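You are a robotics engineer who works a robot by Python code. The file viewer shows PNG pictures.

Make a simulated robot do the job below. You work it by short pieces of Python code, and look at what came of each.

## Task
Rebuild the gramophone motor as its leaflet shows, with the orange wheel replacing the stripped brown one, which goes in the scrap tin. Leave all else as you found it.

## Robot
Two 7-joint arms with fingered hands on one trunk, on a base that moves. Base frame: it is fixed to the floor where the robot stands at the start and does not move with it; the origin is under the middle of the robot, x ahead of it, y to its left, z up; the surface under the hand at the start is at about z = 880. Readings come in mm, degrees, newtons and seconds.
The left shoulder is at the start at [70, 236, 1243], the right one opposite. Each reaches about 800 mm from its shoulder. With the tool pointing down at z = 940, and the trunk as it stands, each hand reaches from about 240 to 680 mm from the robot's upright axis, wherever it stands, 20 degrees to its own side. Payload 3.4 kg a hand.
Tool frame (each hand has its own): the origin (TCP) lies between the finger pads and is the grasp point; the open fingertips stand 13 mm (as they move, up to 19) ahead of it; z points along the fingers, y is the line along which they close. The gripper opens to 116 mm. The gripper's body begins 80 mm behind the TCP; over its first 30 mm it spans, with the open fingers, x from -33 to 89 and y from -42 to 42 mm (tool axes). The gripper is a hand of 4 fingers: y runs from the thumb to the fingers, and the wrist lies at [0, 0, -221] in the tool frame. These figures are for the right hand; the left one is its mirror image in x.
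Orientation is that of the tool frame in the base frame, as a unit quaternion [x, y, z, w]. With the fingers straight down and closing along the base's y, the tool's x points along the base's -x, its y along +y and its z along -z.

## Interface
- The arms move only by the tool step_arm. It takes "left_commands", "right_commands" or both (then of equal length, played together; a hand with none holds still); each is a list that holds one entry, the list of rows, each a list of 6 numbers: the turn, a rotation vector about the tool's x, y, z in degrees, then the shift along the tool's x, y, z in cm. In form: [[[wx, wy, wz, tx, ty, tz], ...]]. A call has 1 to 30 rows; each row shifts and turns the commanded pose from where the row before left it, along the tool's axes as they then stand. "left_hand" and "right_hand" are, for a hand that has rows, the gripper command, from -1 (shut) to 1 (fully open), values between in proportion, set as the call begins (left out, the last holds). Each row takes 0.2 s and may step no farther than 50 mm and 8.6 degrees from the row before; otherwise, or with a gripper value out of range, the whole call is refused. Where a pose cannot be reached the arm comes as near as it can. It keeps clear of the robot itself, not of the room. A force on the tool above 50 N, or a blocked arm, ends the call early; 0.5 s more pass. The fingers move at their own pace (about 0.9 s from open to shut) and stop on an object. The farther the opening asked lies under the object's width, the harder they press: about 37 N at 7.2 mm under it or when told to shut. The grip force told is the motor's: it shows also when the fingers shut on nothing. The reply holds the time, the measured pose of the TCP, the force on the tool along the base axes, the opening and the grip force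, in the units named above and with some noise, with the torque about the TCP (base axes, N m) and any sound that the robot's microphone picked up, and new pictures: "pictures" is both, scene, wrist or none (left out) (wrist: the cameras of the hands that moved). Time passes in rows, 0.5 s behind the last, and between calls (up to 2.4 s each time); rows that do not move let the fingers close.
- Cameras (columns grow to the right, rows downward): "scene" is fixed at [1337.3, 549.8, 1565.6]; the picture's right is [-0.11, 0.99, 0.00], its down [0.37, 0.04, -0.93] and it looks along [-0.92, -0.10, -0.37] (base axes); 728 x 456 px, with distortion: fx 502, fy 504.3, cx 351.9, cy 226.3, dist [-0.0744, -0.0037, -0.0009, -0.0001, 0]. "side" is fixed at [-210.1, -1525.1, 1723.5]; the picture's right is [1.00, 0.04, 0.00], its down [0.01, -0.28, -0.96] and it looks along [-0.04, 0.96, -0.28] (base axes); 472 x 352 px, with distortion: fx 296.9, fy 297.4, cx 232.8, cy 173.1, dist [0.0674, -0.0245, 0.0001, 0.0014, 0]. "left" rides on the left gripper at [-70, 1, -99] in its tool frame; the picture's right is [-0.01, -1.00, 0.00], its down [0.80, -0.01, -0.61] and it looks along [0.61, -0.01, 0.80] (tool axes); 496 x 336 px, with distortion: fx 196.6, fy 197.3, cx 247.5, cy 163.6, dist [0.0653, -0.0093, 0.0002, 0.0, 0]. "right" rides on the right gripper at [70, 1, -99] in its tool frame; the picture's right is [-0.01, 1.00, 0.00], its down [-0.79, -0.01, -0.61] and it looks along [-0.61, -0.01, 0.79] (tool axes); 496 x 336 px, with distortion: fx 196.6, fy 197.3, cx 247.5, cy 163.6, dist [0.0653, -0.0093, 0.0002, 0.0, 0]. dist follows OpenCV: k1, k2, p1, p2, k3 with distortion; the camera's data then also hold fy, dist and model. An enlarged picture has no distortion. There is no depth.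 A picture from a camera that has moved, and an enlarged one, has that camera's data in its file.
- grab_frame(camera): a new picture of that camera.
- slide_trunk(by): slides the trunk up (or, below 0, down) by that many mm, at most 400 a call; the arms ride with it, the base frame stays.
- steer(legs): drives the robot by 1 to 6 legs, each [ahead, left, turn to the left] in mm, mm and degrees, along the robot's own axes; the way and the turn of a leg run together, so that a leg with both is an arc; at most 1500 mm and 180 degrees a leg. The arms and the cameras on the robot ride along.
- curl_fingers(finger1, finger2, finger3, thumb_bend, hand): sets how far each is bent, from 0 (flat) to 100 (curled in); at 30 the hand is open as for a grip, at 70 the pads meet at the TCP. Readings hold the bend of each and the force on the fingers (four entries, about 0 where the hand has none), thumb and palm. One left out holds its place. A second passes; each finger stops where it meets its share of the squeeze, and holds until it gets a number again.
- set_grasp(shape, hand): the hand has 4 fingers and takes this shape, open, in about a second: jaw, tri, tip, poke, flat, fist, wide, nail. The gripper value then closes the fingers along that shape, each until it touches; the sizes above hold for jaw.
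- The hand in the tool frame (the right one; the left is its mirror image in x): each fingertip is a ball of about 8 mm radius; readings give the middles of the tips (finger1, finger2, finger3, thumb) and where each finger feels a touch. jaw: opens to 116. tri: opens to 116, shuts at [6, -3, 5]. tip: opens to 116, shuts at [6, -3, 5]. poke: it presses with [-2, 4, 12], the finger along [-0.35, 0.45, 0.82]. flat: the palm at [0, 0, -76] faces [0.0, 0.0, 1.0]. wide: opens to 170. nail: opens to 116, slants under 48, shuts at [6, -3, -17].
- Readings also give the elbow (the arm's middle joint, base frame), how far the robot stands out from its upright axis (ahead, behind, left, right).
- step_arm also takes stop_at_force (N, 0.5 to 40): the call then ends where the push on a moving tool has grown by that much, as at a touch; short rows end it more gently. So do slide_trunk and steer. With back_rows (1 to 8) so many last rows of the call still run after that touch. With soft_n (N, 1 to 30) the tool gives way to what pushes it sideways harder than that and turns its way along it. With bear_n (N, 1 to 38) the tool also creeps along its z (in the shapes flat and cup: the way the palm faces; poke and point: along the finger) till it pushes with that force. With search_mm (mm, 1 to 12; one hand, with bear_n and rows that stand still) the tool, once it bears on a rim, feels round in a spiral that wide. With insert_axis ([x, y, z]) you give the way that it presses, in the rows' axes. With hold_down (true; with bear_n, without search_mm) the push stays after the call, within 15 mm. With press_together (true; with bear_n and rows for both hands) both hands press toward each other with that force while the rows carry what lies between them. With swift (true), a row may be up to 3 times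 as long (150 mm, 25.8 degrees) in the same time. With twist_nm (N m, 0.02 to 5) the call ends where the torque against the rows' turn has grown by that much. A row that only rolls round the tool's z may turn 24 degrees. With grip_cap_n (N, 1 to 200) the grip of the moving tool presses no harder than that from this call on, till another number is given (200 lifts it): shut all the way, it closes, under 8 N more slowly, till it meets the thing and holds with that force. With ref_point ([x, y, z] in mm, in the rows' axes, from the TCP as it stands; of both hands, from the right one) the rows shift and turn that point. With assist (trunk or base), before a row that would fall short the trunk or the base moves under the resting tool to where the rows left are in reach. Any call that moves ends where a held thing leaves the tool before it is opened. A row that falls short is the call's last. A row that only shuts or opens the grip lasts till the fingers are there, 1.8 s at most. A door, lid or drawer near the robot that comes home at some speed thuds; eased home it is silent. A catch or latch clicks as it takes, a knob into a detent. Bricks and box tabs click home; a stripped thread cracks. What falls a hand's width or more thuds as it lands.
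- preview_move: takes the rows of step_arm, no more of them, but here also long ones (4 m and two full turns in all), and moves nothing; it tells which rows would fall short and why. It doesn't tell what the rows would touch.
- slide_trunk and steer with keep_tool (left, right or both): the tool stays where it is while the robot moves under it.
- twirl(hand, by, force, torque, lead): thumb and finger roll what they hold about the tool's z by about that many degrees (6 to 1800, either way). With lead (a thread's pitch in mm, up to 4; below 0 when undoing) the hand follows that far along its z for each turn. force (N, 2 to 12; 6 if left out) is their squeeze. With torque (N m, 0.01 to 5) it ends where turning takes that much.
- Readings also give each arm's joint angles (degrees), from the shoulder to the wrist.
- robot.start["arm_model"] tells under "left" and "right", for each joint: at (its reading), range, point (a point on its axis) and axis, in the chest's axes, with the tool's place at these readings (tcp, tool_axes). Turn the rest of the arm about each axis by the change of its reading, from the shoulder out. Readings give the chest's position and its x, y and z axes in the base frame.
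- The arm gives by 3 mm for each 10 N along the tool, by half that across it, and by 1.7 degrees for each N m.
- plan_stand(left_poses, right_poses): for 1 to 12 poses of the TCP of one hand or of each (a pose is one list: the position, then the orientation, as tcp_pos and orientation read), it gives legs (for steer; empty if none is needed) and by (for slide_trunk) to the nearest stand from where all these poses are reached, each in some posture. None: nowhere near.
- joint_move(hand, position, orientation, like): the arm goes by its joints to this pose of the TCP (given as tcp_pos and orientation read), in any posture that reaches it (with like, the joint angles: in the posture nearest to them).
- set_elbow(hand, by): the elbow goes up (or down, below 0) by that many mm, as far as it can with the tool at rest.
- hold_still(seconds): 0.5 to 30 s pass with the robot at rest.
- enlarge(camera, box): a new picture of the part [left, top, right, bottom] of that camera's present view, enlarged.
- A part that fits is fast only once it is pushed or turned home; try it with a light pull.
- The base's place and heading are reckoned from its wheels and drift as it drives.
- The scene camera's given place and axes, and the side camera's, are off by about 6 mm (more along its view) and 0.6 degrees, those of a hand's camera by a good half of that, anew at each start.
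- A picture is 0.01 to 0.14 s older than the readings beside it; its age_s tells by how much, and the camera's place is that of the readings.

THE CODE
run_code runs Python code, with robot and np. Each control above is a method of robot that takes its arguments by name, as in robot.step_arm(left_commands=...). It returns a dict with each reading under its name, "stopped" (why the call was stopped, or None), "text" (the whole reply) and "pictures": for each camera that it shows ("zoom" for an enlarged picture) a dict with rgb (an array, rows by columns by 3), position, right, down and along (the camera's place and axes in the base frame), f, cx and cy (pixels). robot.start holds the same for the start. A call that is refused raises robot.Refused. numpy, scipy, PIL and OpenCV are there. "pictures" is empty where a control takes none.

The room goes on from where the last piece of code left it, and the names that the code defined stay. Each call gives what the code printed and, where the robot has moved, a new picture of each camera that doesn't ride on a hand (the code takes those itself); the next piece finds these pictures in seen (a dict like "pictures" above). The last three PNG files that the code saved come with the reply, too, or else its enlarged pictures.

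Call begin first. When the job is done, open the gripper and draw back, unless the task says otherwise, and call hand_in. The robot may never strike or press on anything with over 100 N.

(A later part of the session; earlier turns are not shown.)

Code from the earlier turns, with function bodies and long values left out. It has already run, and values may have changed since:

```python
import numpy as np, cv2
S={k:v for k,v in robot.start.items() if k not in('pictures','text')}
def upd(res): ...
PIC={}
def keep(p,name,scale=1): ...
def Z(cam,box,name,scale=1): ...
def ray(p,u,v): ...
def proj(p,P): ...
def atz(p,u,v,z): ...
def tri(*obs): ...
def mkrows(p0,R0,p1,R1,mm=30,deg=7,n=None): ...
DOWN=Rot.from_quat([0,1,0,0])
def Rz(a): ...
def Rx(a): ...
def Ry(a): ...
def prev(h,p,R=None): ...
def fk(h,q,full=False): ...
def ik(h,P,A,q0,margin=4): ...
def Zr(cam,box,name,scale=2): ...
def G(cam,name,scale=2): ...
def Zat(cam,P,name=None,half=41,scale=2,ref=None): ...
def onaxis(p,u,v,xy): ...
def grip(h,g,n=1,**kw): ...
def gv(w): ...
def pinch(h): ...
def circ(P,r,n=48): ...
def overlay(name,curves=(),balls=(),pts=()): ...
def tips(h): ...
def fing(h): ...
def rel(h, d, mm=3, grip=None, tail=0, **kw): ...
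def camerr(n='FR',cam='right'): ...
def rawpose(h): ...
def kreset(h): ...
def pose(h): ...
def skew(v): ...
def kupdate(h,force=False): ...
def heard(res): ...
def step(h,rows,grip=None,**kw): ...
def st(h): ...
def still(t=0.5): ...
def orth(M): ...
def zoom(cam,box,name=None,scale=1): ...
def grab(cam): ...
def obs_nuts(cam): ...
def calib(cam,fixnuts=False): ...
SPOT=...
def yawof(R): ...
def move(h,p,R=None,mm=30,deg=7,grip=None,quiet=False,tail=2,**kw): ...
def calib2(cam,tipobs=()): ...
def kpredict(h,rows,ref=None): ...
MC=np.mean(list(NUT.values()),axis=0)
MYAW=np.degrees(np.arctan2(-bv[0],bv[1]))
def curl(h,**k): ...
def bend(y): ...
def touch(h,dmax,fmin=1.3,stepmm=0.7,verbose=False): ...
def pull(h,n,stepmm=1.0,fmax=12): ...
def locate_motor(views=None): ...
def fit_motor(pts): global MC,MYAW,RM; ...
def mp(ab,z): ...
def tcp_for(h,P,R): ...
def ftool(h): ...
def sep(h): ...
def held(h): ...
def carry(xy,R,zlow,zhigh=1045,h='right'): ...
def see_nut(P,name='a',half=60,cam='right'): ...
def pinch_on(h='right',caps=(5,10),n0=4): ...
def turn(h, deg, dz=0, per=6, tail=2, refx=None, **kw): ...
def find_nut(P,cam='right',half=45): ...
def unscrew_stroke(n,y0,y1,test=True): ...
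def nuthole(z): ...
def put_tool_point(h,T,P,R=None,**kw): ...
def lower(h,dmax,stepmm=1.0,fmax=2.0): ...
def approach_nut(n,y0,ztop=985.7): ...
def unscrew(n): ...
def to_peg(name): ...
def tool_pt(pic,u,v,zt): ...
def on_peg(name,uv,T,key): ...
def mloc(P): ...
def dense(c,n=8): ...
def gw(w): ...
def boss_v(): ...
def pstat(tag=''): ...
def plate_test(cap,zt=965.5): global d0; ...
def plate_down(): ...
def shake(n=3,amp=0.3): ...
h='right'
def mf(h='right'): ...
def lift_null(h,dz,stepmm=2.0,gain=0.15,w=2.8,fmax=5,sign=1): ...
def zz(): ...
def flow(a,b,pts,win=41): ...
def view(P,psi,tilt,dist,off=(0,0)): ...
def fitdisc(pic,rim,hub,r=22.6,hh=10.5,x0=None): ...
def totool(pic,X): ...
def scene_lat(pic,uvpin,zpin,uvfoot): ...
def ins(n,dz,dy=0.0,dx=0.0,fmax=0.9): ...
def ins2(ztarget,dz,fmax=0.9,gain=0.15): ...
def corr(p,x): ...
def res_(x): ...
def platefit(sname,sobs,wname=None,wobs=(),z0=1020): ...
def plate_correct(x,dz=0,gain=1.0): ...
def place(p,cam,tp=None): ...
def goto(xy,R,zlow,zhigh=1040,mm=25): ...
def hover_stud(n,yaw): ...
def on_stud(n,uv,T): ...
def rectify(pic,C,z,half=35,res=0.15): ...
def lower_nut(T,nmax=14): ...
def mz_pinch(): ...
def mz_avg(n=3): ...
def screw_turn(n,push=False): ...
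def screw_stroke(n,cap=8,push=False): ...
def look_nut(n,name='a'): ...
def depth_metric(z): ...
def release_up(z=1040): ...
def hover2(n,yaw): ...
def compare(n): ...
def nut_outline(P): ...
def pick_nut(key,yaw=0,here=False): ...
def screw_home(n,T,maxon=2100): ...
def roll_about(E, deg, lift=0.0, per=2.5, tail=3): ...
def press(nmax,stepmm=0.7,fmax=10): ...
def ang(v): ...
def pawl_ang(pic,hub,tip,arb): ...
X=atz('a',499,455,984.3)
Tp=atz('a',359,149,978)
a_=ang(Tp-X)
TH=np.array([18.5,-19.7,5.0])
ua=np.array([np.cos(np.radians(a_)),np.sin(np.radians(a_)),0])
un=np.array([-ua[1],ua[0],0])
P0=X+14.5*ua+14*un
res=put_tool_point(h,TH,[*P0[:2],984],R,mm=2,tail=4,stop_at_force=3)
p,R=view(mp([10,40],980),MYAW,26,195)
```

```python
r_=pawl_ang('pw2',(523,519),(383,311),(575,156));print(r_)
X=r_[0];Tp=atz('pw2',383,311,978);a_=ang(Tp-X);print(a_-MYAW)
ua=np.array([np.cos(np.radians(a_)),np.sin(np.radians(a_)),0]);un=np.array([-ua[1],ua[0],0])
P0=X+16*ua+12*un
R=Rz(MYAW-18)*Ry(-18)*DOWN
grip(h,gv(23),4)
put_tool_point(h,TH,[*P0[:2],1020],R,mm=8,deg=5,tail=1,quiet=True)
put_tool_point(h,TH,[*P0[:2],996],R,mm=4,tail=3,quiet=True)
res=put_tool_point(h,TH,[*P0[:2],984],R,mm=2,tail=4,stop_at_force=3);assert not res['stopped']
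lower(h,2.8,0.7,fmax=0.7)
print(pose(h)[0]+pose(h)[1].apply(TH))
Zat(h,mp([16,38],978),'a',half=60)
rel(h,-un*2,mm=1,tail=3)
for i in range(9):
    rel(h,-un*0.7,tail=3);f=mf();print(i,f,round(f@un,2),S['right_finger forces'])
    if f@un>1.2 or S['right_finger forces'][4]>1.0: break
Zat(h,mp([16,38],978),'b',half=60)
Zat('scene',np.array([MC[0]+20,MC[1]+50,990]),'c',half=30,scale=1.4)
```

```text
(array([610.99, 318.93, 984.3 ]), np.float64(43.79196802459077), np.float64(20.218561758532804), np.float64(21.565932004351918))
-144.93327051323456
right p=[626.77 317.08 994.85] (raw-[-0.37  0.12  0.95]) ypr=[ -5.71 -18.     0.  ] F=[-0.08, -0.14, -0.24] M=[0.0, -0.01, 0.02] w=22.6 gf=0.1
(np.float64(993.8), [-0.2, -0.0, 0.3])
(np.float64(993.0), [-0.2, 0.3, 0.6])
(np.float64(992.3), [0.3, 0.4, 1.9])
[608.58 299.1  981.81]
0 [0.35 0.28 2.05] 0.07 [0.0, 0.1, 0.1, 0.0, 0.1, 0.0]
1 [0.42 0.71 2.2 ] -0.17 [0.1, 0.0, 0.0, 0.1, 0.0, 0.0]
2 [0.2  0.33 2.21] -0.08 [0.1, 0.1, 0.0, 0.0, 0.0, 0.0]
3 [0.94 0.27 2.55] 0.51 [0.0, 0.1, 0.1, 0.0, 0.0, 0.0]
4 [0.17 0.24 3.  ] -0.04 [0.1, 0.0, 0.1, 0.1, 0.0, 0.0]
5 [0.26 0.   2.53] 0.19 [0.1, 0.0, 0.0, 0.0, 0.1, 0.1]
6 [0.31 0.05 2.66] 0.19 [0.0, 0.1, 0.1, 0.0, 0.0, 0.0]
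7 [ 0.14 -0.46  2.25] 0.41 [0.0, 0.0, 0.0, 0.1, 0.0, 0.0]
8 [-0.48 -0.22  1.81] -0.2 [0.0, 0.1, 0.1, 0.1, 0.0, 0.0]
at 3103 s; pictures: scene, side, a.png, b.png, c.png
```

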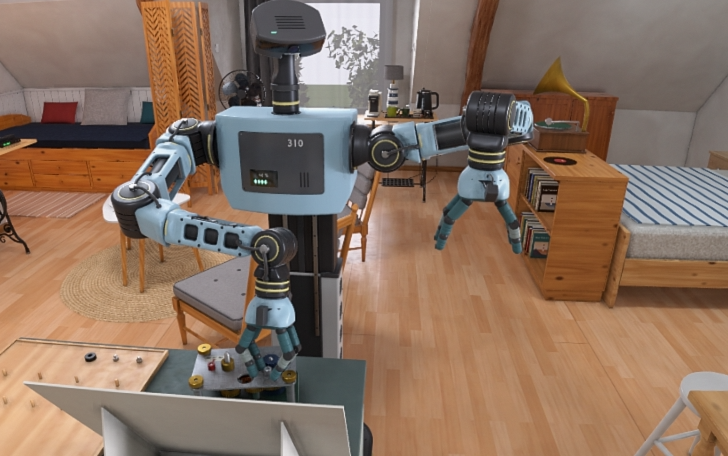

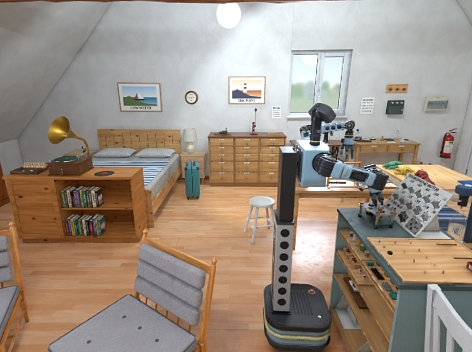

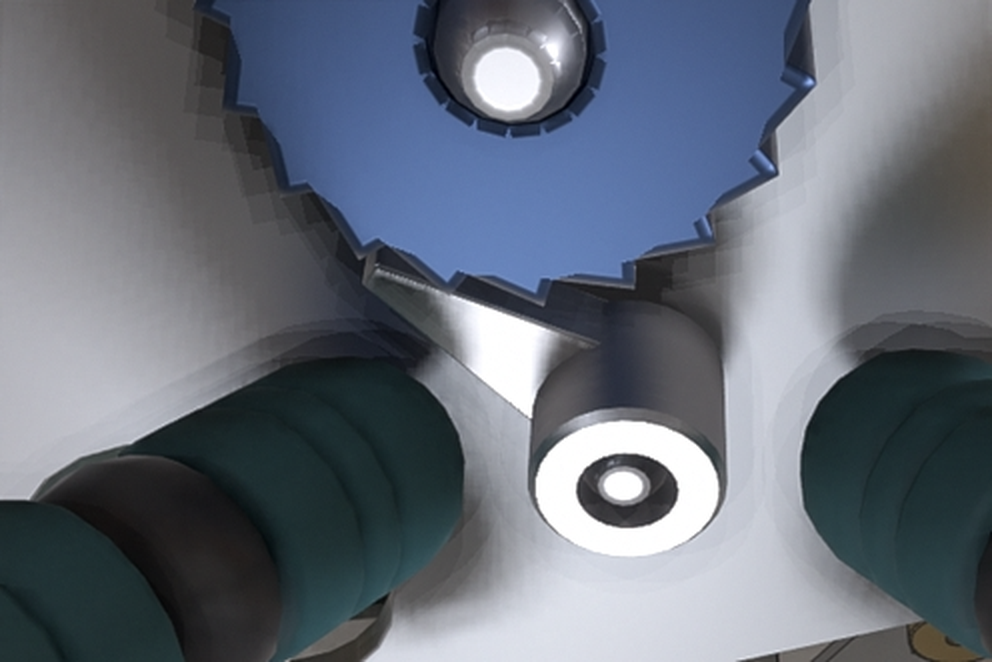

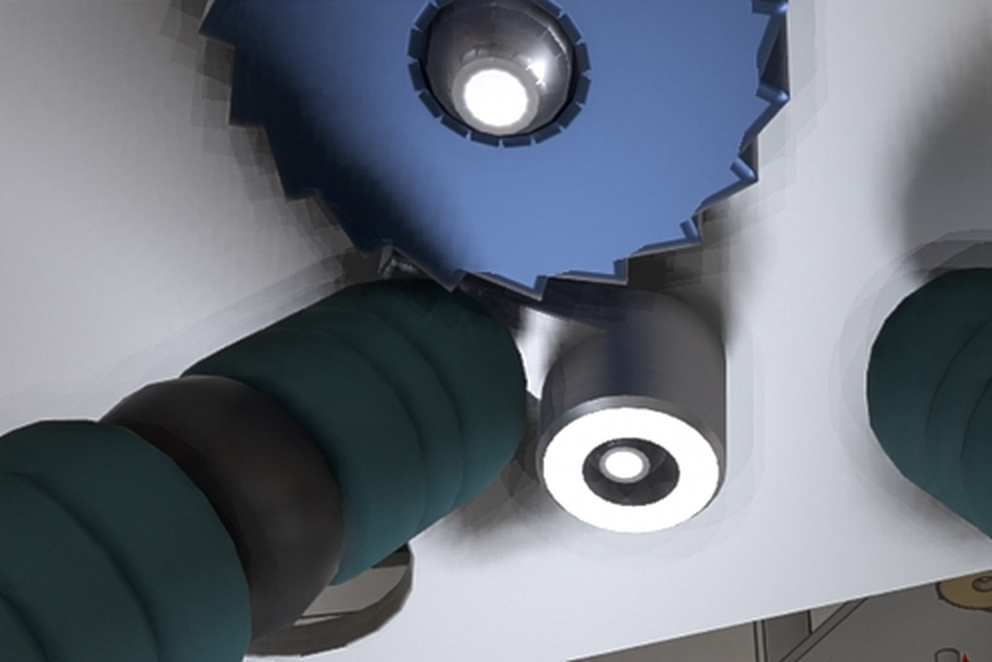

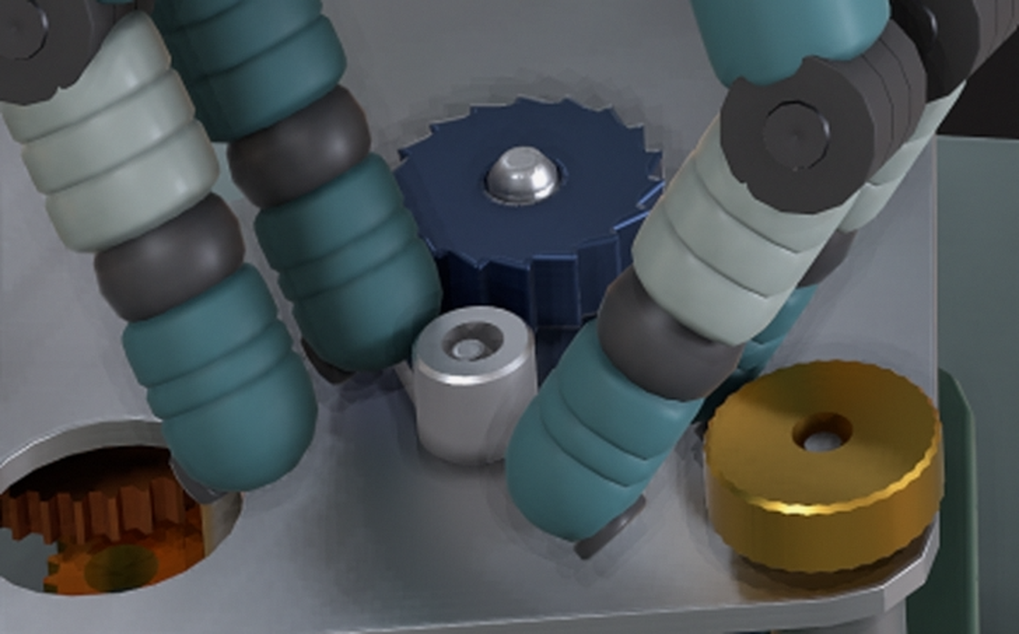

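```python
import inspect
print(pose(h))
```

```text
(array([620.48, 322.44, 992.24]), Rotation.from_matrix(array([[-0.95,  0.1 ,  0.31],
                            [ 0.09,  1.  , -0.03],
                            [-0.31,  0.  , -0.95]])))
at 3103 s; pictures: none, as the robot has not moved
```

```python
res=rel(h,un*2.5,mm=1.5,tail=1);print(st(h))
res=rel(h,[0,0,20],mm=3,tail=0);print(st(h))
res=rel(h,[0,0,30],mm=8,grip=gv(40),tail=0);print(st(h))
p,R=view(mp([10,40],980),MYAW,26,195)
res=move(h,p,R,mm=20,deg=5,tail=3)
z=Zat(h,mp([12,42],980),'pw2',half=42,scale=2)
```

```text
right p=[622.22 320.94 992.23] (raw-[-0.92  1.06  0.87]) ypr=[ -5.73 -17.98   0.02] F=[-1.0, -0.2, 3.2] M=[-0.03, 0.09, 0.02] w=22.9 gf=0.2
right p=[ 622.39  320.91 1012.13] (raw-[ 0.71 -0.11 -0.43]) ypr=[ -5.73 -17.98   0.02] F=[-0.4, -0.3, 0.4] M=[0.01, 0.01, 0.01] w=22.7 gf=0.1
right p=[ 622.6   321.07 1042.03] (raw-[ 0.7   0.53 -0.33]) ypr=[ -5.73 -17.97   0.01] F=[0.1, 0.0, 0.1] M=[-0.03, -0.01, 0.01] w=40.4 gf=0.0
right p=[ 575.41  307.4  1051.37] (raw-[ 0.09 -0.7   0.13]) ypr=[12.34 25.99 -0.01] F=[0.32, -0.07, -0.26] M=[0.01, 0.02, 0.01] w=40.4 gf=0.1
at 3109 s; pictures: scene, side, pw2.png
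```

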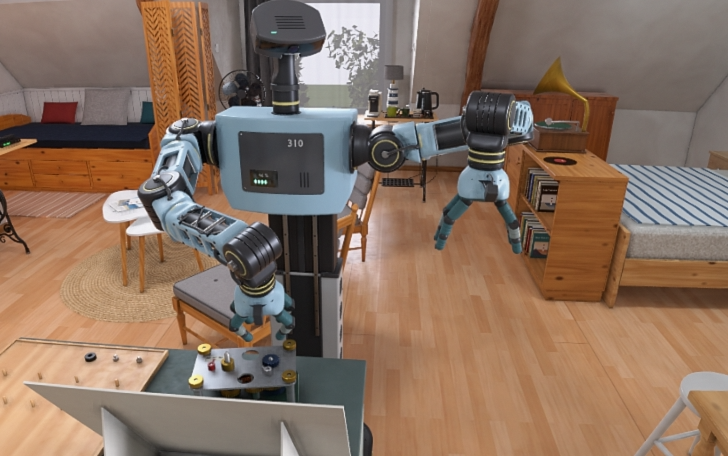

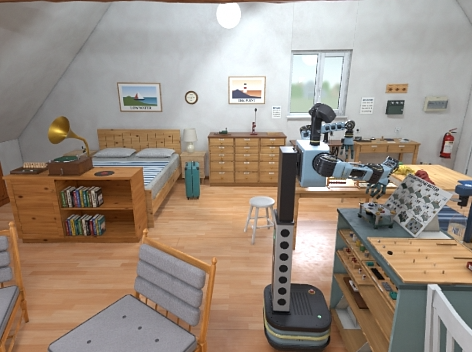

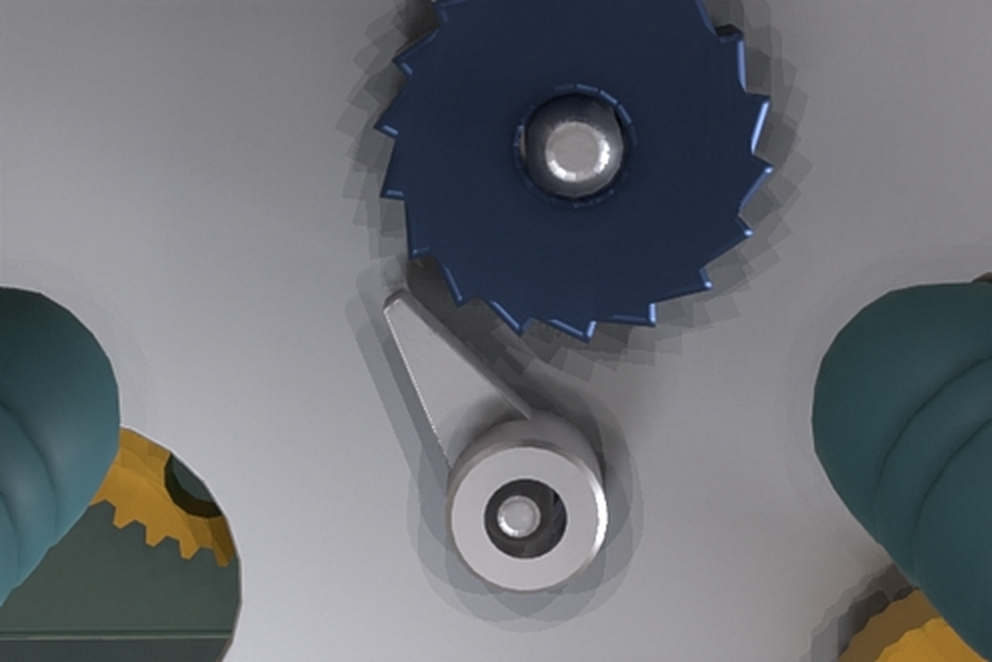

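```python
print(pawl_ang(PIC['pw2'],(527,517),(394,299),(574,152)))
from PIL import Image
r=PIC['ref_ratchet']
print(r['rgb'].shape,r.get('scale'))
Image.fromarray(r['rgb']).resize((r['rgb'].shape[1]*2,r['rgb'].shape[0]*2),Image.BICUBIC).save('refr.png')
print([k for k in PIC.keys()][:80])
print(ua,un,TH)
```

```text
(array([610.61, 318.84, 984.3 ]), np.float64(40.204386920780735), np.float64(20.564464058337922), np.float64(20.319501854441558))
(331, 496, 3) 2
['sc0', 'si0', 'sc1', 'si1', 'si2', 'r0', 'l0', 'si3', 'r1', 'top0', 'r2', 'b1', 'b1a', 'b1b', 's1', 's1a', 's1b', 's1c', 't1', 't2', 'a', 'b', 'c', 'p1', 'p2', 'ref_lever', 'ref_ratchet', 'g', 'plate0', 'plate_grip', 'plate_scene', 'pl0', 'pl1', 'pl2', 'plpark', 'open1', 'open1z', 'open1zz', 'w1', 'open2', 'w2', 'tin1', 'tin1z', 'tins', 'o1', 'o2', 'w3', 'pin1', 'tin2', 'o3', 'o4', 'o5', 'o6', 'o7', 'pin2', 'w4', 'pl3', 'plz0', 'pl4', 'plz1', 'pl5', 'ps1', 'sref', 'pl6', 'ps2', 'pl7', 'ps3', 'ps4', 'pl8', 'st', 'fin', 'rb1', 'r90a', 'r90b', 'pw1', 'pw2']
[-0.68 -0.74  0.  ] [ 0.74 -0.68  0.  ] [ 18.5 -19.7   5. ]
at 3109 s; pictures: refr.png
```

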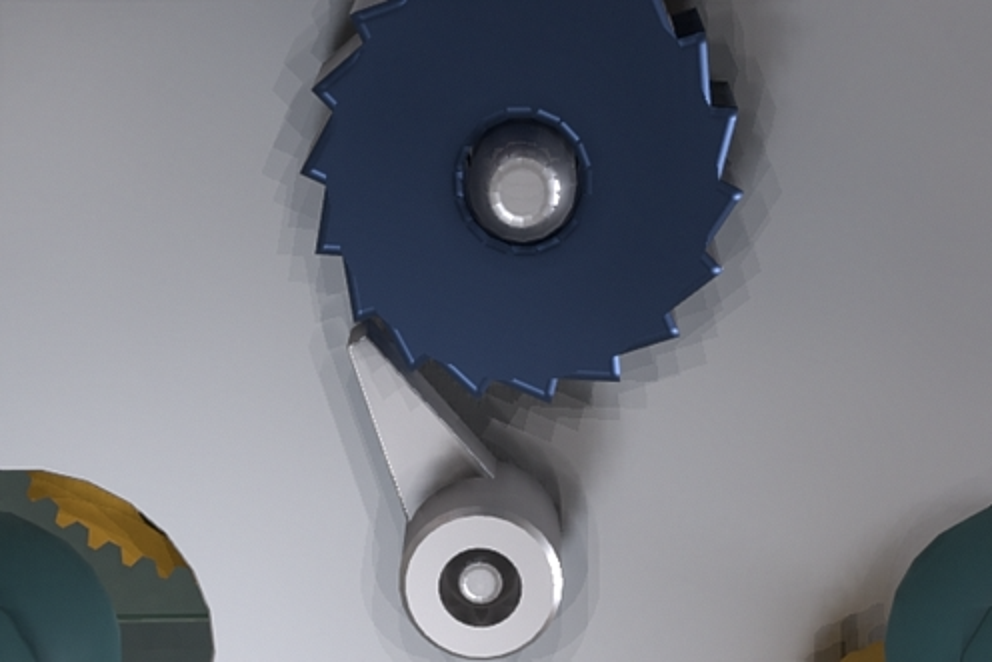

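```python
Rn=Rz(MYAW-18)*Ry(-18)*DOWN
pe=np.array([620.48,322.44,992.24])
res=move(h,pe+un*4+[0,0,50],Rn,mm=20,deg=5,grip=gv(23),tail=2); assert not res['stopped']
res=move(h,pe+un*4+[0,0,14],Rn,mm=6,tail=2); assert not res['stopped']
res=move(h,pe+un*4+[0,0,3],Rn,mm=2,tail=3); assert not res['stopped']
print(mf())
touch(h,4,fmin=0.8,stepmm=0.5,verbose=True)
```

```text
right p=[ 623.41  319.86 1041.54] (raw-[-0.01  0.14 -0.74]) ypr=[ -5.72 -18.03   0.07] F=[0.42, -0.12, 0.03] M=[0.02, -0.02, 0.0] w=22.1 gf=0.0
right p=[ 623.53  319.8  1005.84] (raw-[ 0.17  0.1  -0.64]) ypr=[ -5.69 -17.99  -0.01] F=[-0.09, -0.1, -0.05] M=[0.0, -0.01, 0.02] w=22.1 gf=0.0
right p=[623.42 320.08 995.17] (raw-[-0.02  0.82 -0.17]) ypr=[ -5.71 -18.     0.01] F=[0.33, -0.01, -0.13] M=[-0.03, 0.0, -0.02] w=22.1 gf=0.1
[ 0.33 -0.01 -0.13]
995.0 [-0.45, 0.22, 0.04]
994.4 [0.24, 0.15, -0.11]
993.9 [0.12, -0.09, 0.23]
993.3 [0.24, -0.05, 0.26]
992.8 [0.0, 0.28, 0.19]
992.1 [0.0, -0.46, 1.52]
touch right p=[623.61 319.78 992.12] (raw-[-0.31 -1.18 -0.22]) ypr=[ -5.72 -17.98  -0.02] F=[0.0, -0.46, 1.52] M=[-0.04, 0.05, 0.0] w=22.1 gf=0.1
at 3121 s; pictures: scene, side
```

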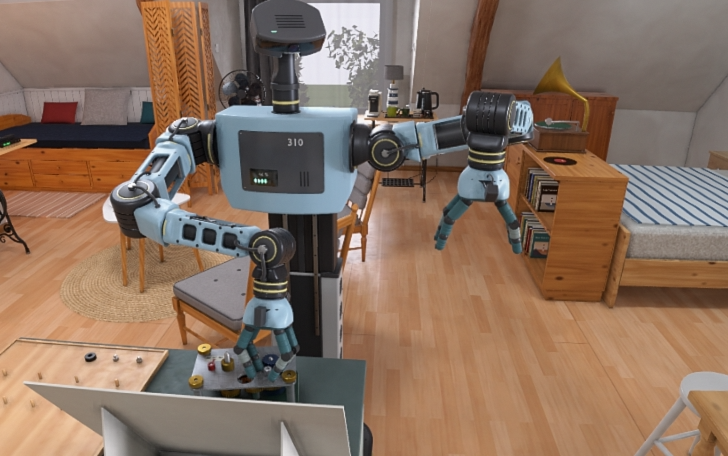

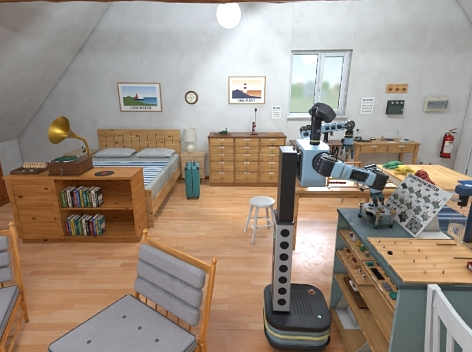

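```python
rel(h,[0,0,0.4],tail=2)
Zat(h,np.array([603,308,978.]),'pwa',half=45,scale=2)
for i in range(6):
    res=rel(h,-un*1.0,mm=1,tail=3);f=mf()
    print(pose(h)[0].round(1),f,S['right_finger forces'])
    if res['stopped'] or np.linalg.norm(f[:2])>2.5 or f[2]>3.5: break
Zat(h,np.array([603,308,978.]),'pwb',half=45,scale=2)
```

```text
[622.8 320.3 992.5] [ 0.04 -0.3   1.77] [0.0, 0.1, 0.0, 0.0, 0.0, 0.0]
[622.1 321.  992.5] [-0.1  -0.02  1.39] [0.0, 0.0, 0.0, 0.0, 0.0, 0.0]
[621.3 321.6 992.5] [-0.13  0.22 -0.29] [0.0, 0.1, 0.0, 0.1, 0.0, 0.1]
[620.7 322.2 992.7] [0.05 0.03 0.25] [0.1, 0.1, 0.0, 0.0, 0.2, 0.1]
[619.8 322.9 992.9] [ 0.13 -0.09  0.21] [0.0, 0.1, 0.0, 0.0, 0.1, 0.0]
[619.1 323.5 992.9] [ 0.33 -0.13  0.  ] [0.0, 0.0, 0.1, 0.0, 0.7, 0.0]
at 3127 s; pictures: scene, side, pwa.png, pwb.png
```

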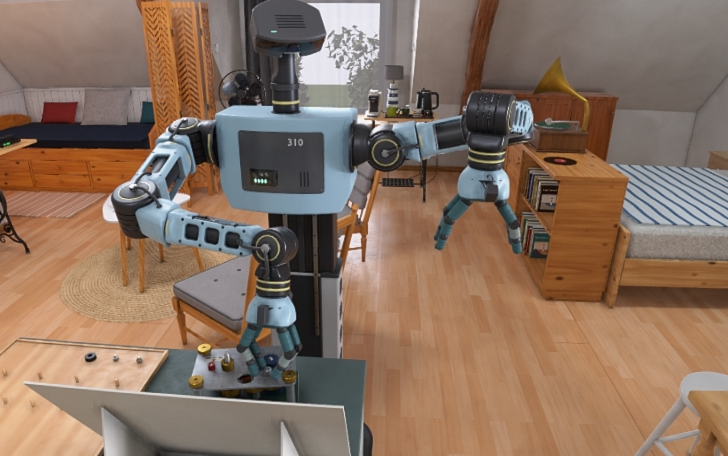

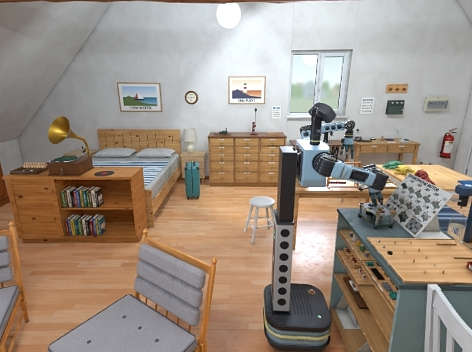

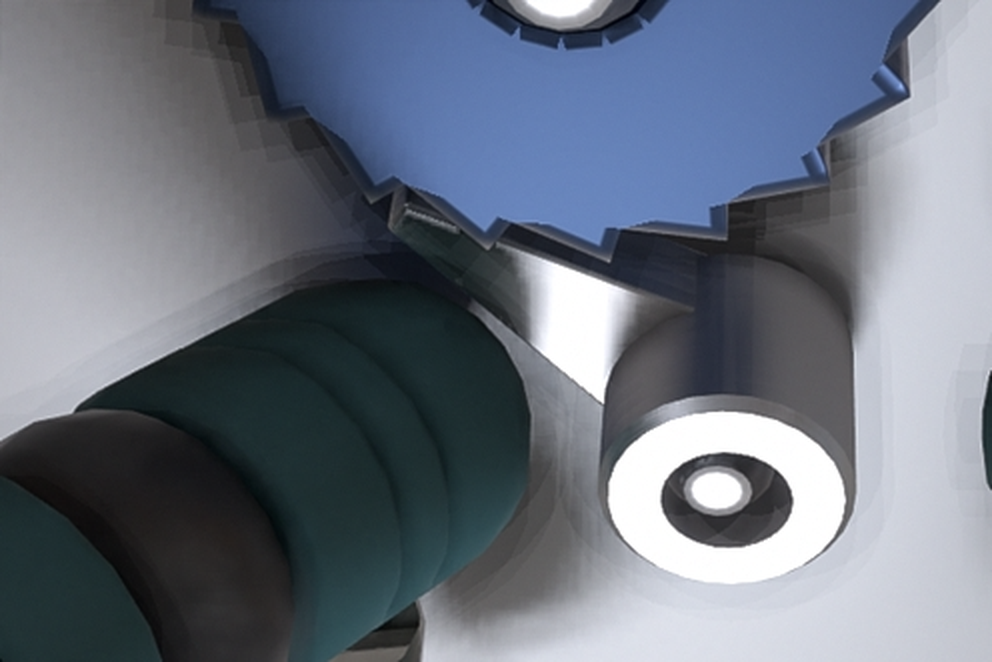

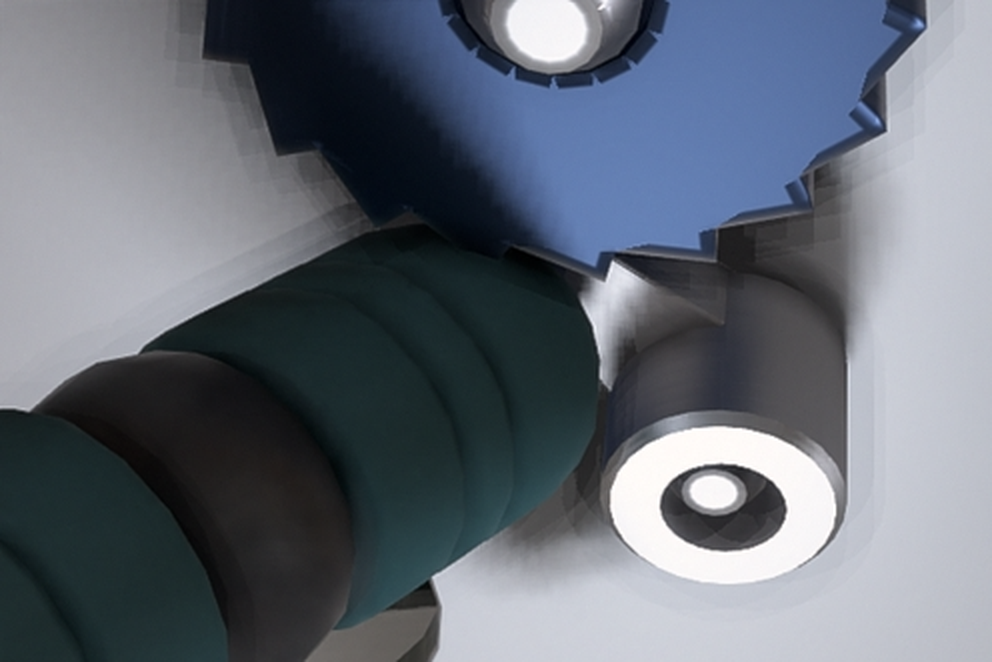

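```python
res=rel(h,un*4+[0,0,0.5],mm=1.5,tail=1);print(st(h))
res=rel(h,[0,0,20],mm=3,tail=0);print(st(h))
res=rel(h,[0,0,30],mm=8,grip=gv(40),tail=0);print(st(h))
p,R=view(mp([10,40],980),MYAW,26,195)
res=move(h,p,R,mm=20,deg=5,tail=3)
z=Zat(h,mp([12,42],980),'pw3',half=42,scale=2)
```

```text
right p=[621.84 320.92 993.29] (raw-[-1.24  0.48 -0.49]) ypr=[ -5.72 -18.    -0.03] F=[-0.2, -0.9, 1.4] M=[-0.01, 0.0, -0.01] w=21.6 gf=0.1
right p=[ 621.78  320.9  1013.21] (raw-[-0.28 -0.1  -0.41]) ypr=[ -5.72 -18.    -0.03] F=[-0.3, 0.4, 0.4] M=[0.0, 0.01, 0.02] w=21.2 gf=0.0
right p=[ 621.72  320.79 1042.91] (raw-[-0.22 -0.39 -1.11]) ypr=[ -5.72 -18.    -0.03] F=[0.2, -0.2, -0.3] M=[-0.01, 0.0, -0.04] w=38.9 gf=0.0
right p=[ 575.71  308.65 1051.56] (raw-[0.49 0.95 0.34]) ypr=[12.27 26.03 -0.  ] F=[0.17, -0.11, -0.22] M=[0.03, -0.03, 0.04] w=39.3 gf=0.0
at 3134 s; pictures: scene, side, pw3.png
```

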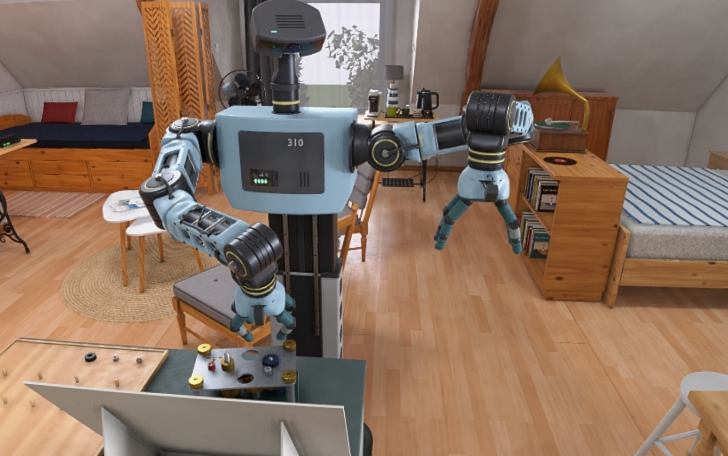

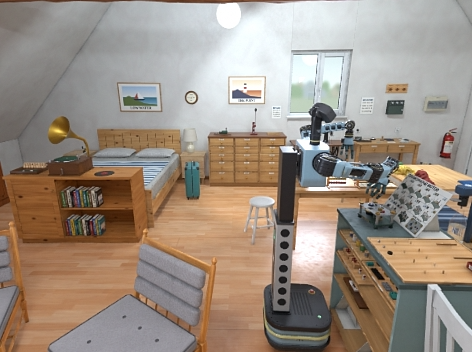

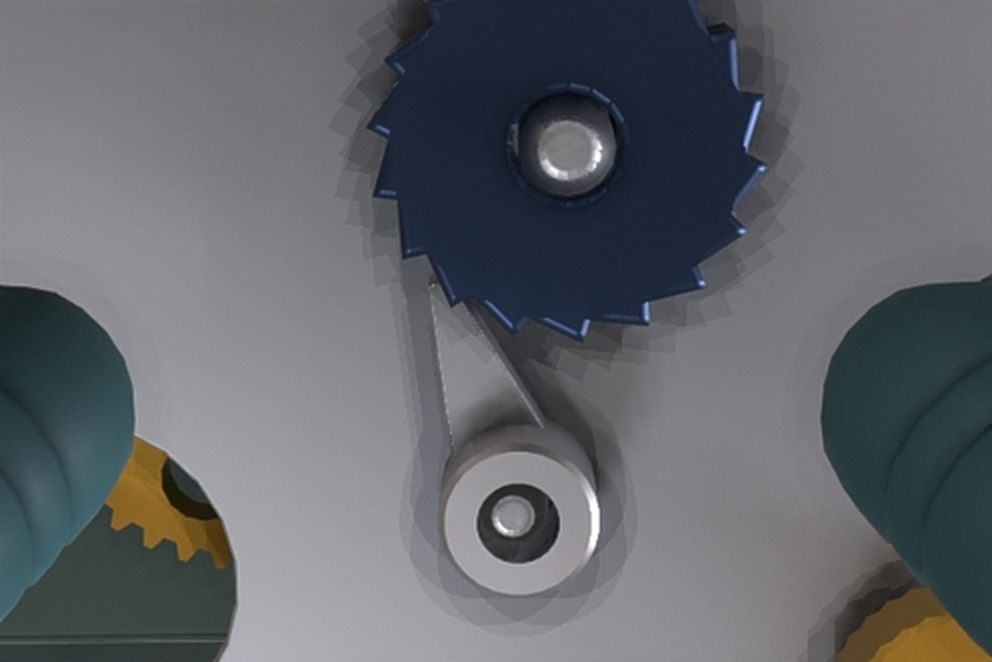

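```python
print(pawl_ang(PIC['pw3'],(519,523),(440,283),(567,150)))
print(pawl_ang(PIC['ref_ratchet'],(481,587),(359,333),(523,190)))
print(SPOT)
p,R=view(mp([3,-45],985),MYAW,26,195)
res=move(h,p,R,mm=20,deg=5,tail=3)
z=Zat(h,mp([0,-50],985),'lv1',half=46,scale=2)
r=PIC['ref_lever']
Image.fromarray(r['rgb']).resize((r['rgb'].shape[1]*2,r['rgb'].shape[0]*2),Image.BICUBIC).save('refl.png')
```

```text
(array([611.74, 318.58, 984.3 ]), np.float64(26.36464092997943), np.float64(20.25434518408986), np.float64(16.354825138191057))
(array([616.97, 312.25, 984.3 ]), np.float64(34.218022587795474), np.float64(20.832059001711873), np.float64(18.457506374520474))
{'collar': array([ 515.84, -118.74]), 'ratchet': array([ 515., -170.]), 'lever': array([ 515., -225.]), 'pawl': array([ 515., -280.])}
right p=[ 586.55  222.95 1055.83] (raw-[-0.05 -0.45 -0.43]) ypr=[12.29 26.    0.01] F=[-0.39, -0.36, -0.02] M=[0.02, 0.04, 0.02] w=39.3 gf=0.0
at 3135 s; pictures: scene, side, lv1.png, refl.png
```

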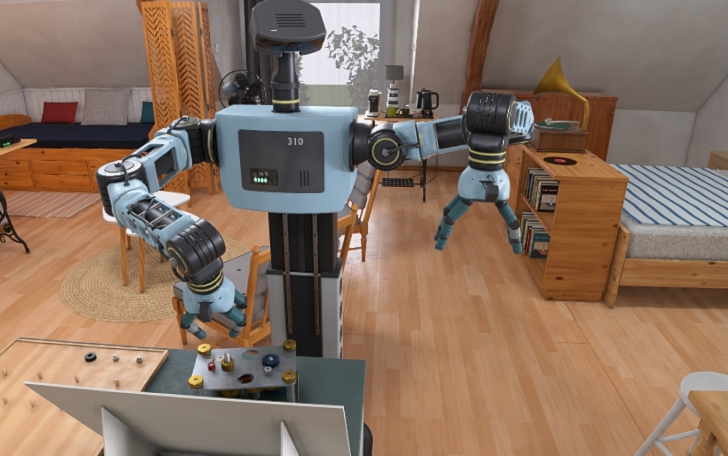

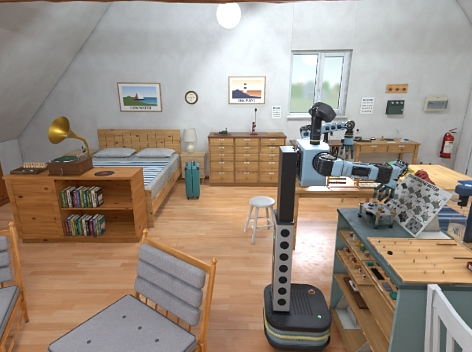

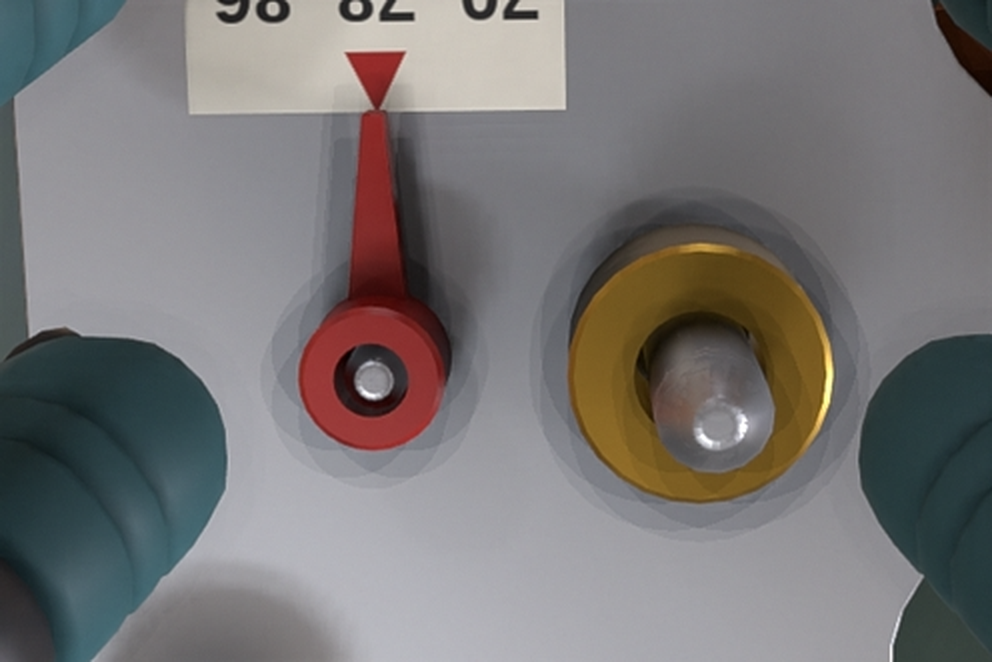

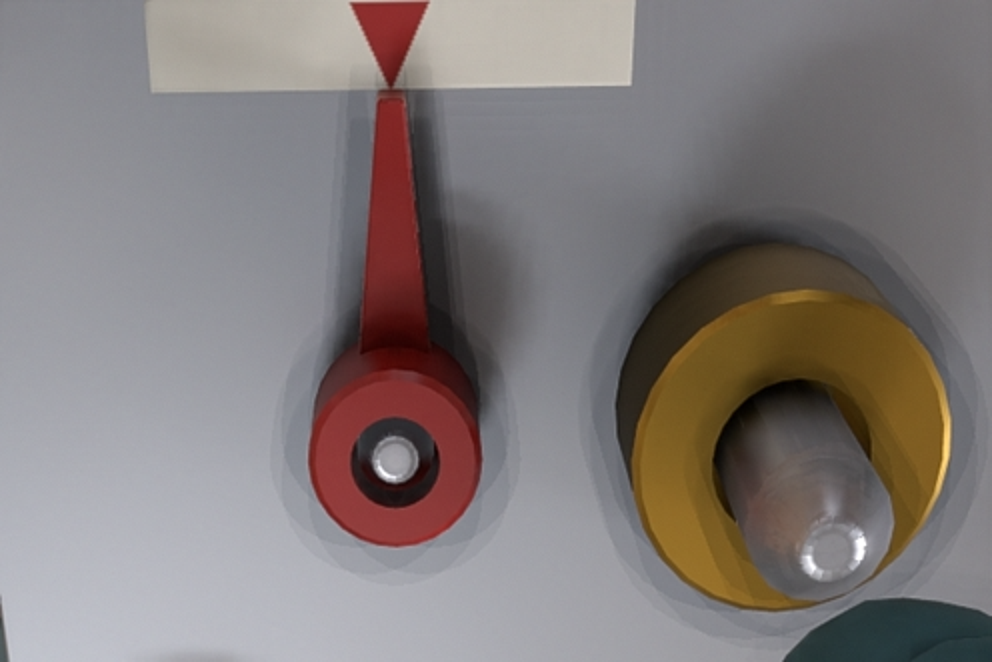

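```python
keys=['r0','l0','r1','top0','r2','b1','b1a','b1b','s1','s1a','s1b','s1c','t1','t2','p1','p2']
from PIL import ImageDraw
W,H=320,216
im=Image.new('RGB',(W*4,H*4))
for i,k in enumerate(keys):
    t=Image.fromarray(PIC[k]['rgb']).resize((W,H));ImageDraw.Draw(t).text((4,4),k,fill=(255,255,0))
    im.paste(t,((i%4)*W,(i//4)*H))
im.save('sheet.png')
import os
print(sorted(os.listdir('.'))[:200])
```

```text
['.link', '.mark', '.new', '.shown', 'a.png', 'b.png', 'b1.png', 'b1a.png', 'b1b.png', 'c.png', 'd.png', 'fin.png', 'g.png', 'l.png', 'l0.png', 'lf1.png', 'lf1_c.png', 'lf2.png', 'lf2_c.png', 'lf3.png', 'lf3_c.png', 'lv1.png', 'm.png', 'now.json', 'o1.png', 'o2.png', 'o3.png', 'o4.png', 'o5.png', 'o6.png', 'o7.png', 'open1.png', 'open1z.png', 'open1zz.png', 'open2.png', 'p1.png', 'p2.png', 'pics', 'pin1.png', 'pin2.png', 'pl0.png', 'pl1.png', 'pl2.png', 'pl3.png', 'pl4.png', 'pl5.png', 'pl6.png', 'pl7.png', 'pl8.png', 'plate0.png', 'plate_grip.png', 'plate_scene.png', 'plpark.png', 'plz0.png', 'plz1.png', 'printed.txt', 'ps1.png', 'ps2.png', 'ps3.png', 'ps4.png', 'pw1.png', 'pw2.png', 'pw3.png', 'pwa.png', 'pwb.png', 'r.png', 'r0.png', 'r1.png', 'r2.png', 'r90a.png', 'r90b.png', 'rb1.png', 'ref_lever.png', 'ref_lever_c.png', 'ref_ratchet.png', 'ref_ratchet_c.png', 'refl.png', 'refr.png', 's1.png', 's1a.png', 's1b.png', 's1c.png', 'sc0.png', 'sc1.png', 'sheet.png', 'si0.png', 'si1.png', 'si2.png', 'si3.png', 'sref.png', 'st.png', 't1.png', 't2.png', 'tin1.png', 'tin1z.png', 'tin2.png', 'tins.png', 'top0.png', 'w1.png', 'w2.png', 'w3.png', 'w4.png', 'z.png', 'z1.png', 'z2.png', 'z3.png']
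at 3135 s; pictures: sheet.png
```

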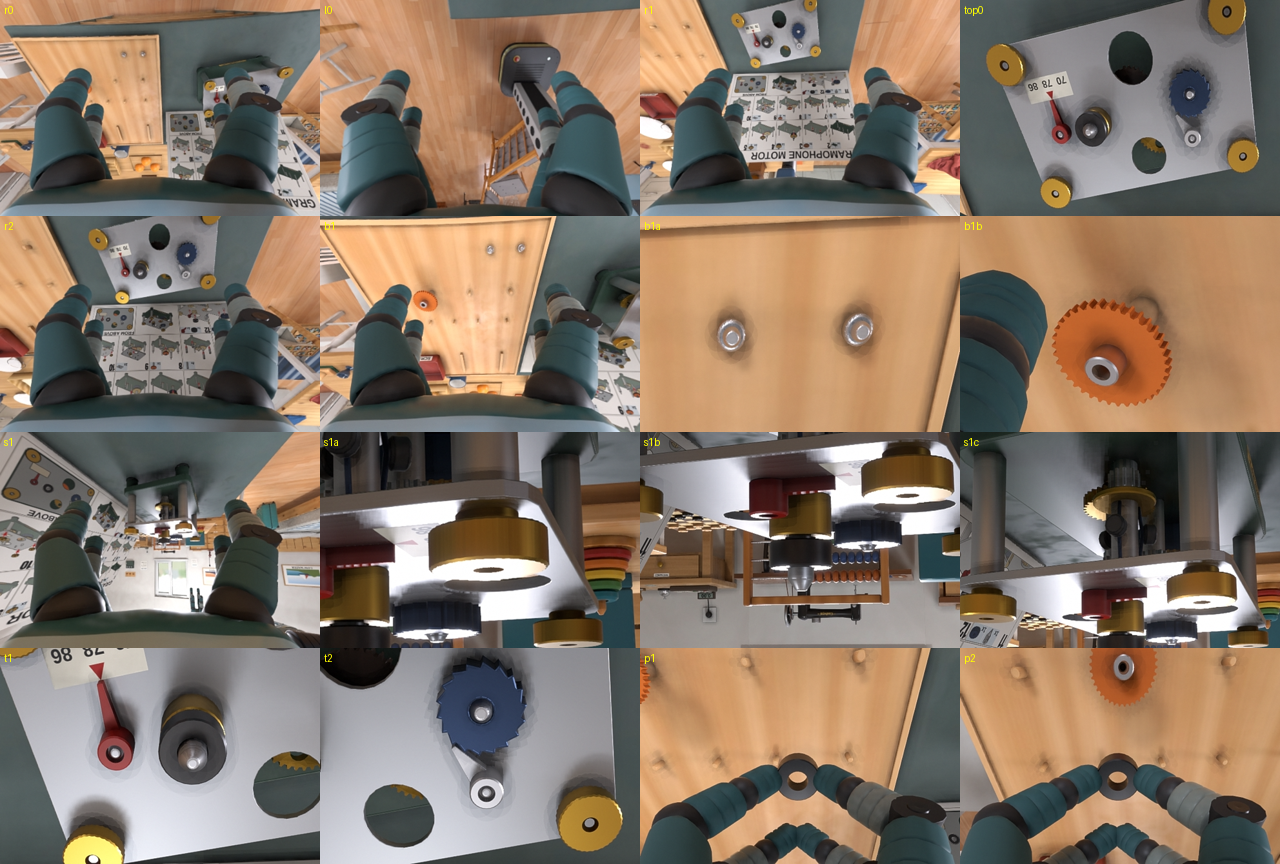

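View lf1.png

```text
The path lf1.png is not an absolute path, it should start with `/`. Maybe you meant /lf1.png?
```

```python
print(os.getcwd())
for i,k in enumerate(['lf1','lf2','lf3']):
    t=Image.open(k+'.png');print(t.size);t.save('show%d.png'%i)
```

```text
/workdir/runs/start0
(1289, 860)
(1289, 860)
(992, 662)
at 3135 s; pictures: show0.png, show1.png, show2.png
```

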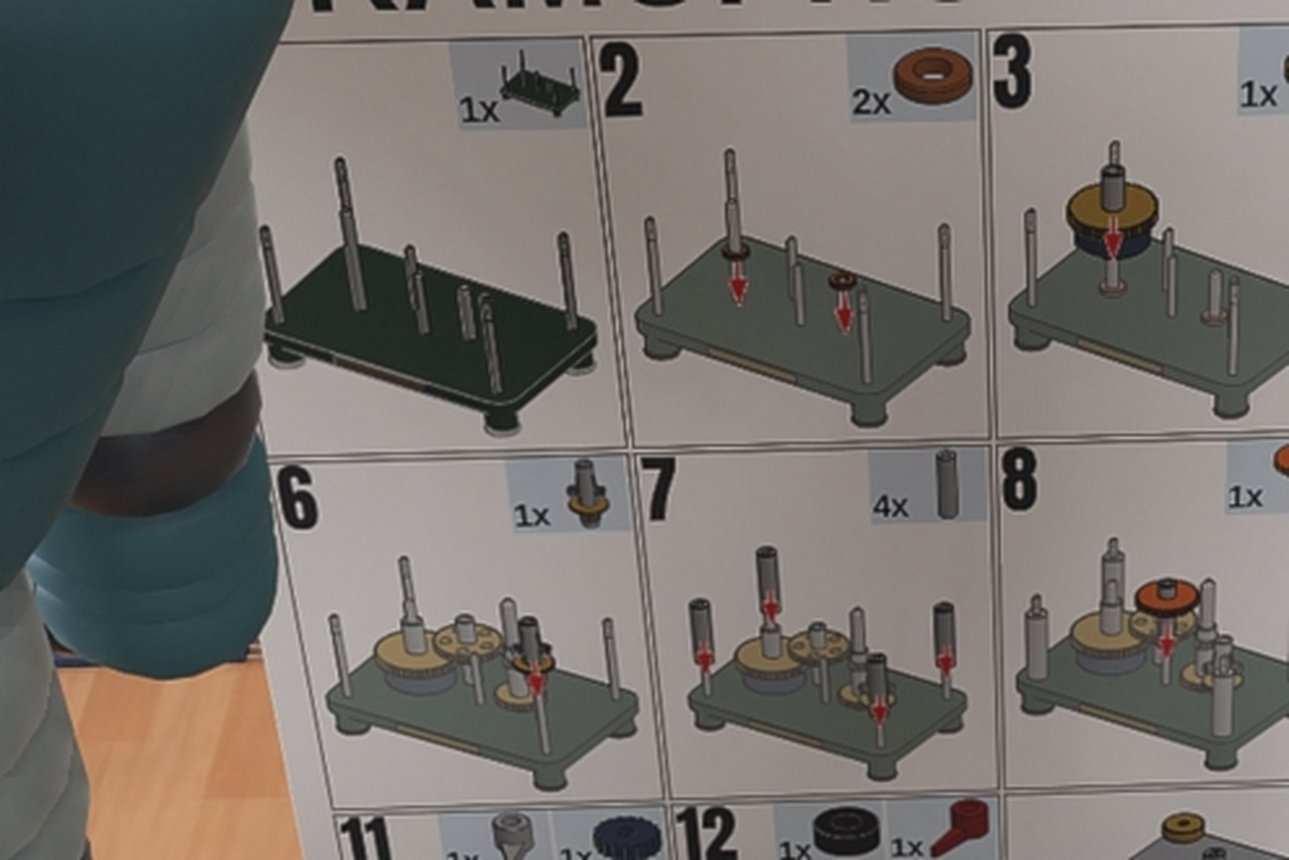

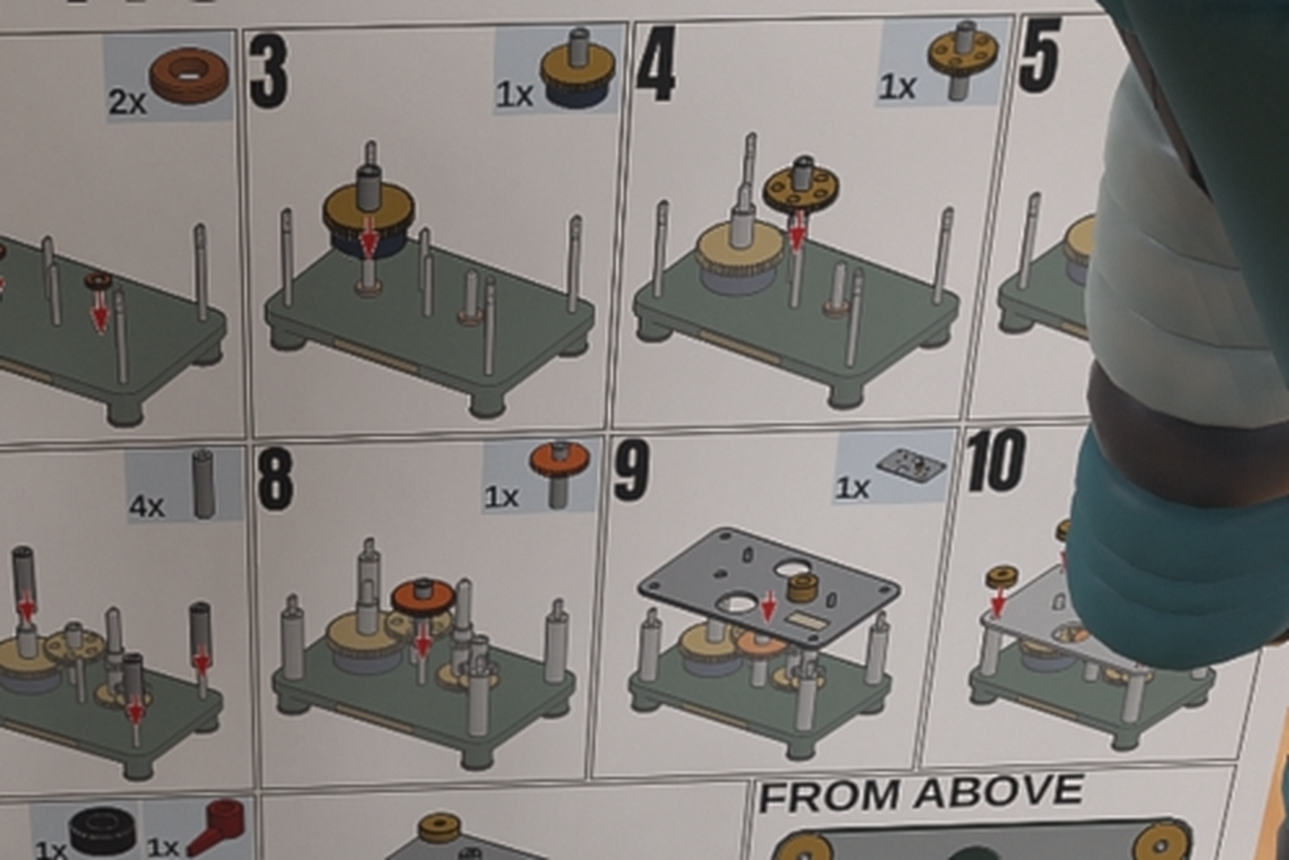

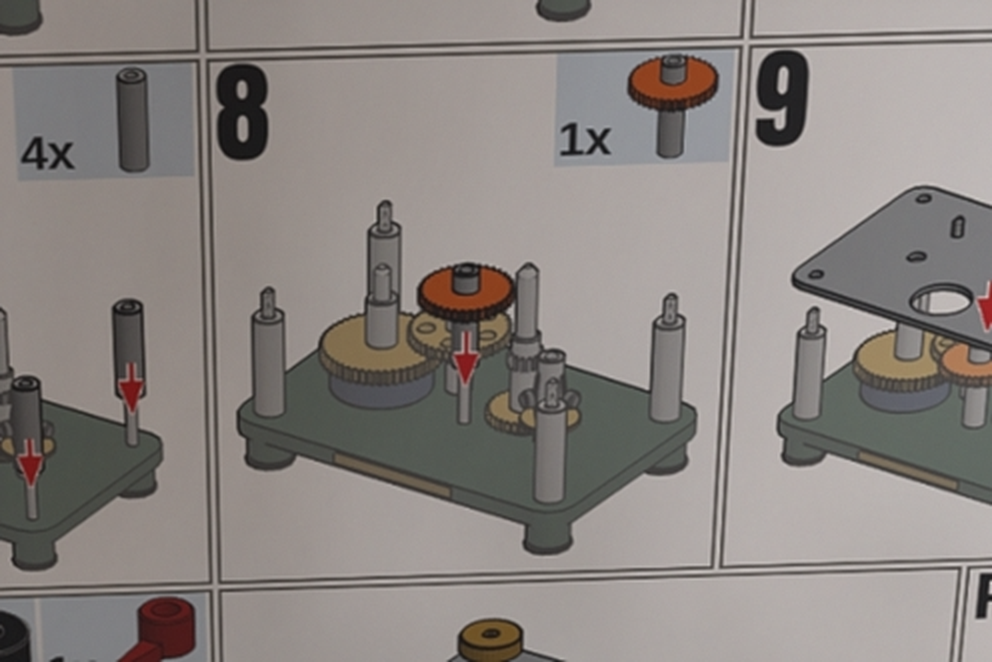

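```python
r=PIC['r1'];print(r['position'],r['along'])
r2=PIC['r2'];print(r2['position'],r2['along'])
Rv=Rz(MYAW)*Ry(0)*DOWN
p=np.array([590,262,1085.])
res=move(h,p,Rv,mm=20,deg=5,tail=3)
G(h,'lfn')
```

```text
[ 534.5  313.9 1336.3] [ 0.61 -0.   -0.8 ]
[ 540.1  267.2 1215.2] [ 0.61 -0.   -0.8 ]
right p=[ 590.13  262.48 1085.36] (raw-[0.17 0.62 0.44]) ypr=[12.29 -0.02  0.03] F=[-0.21, -0.13, -0.22] M=[-0.02, -0.03, 0.0] w=39.3 gf=0.1
at 3137 s; pictures: scene, side, lfn.png
```

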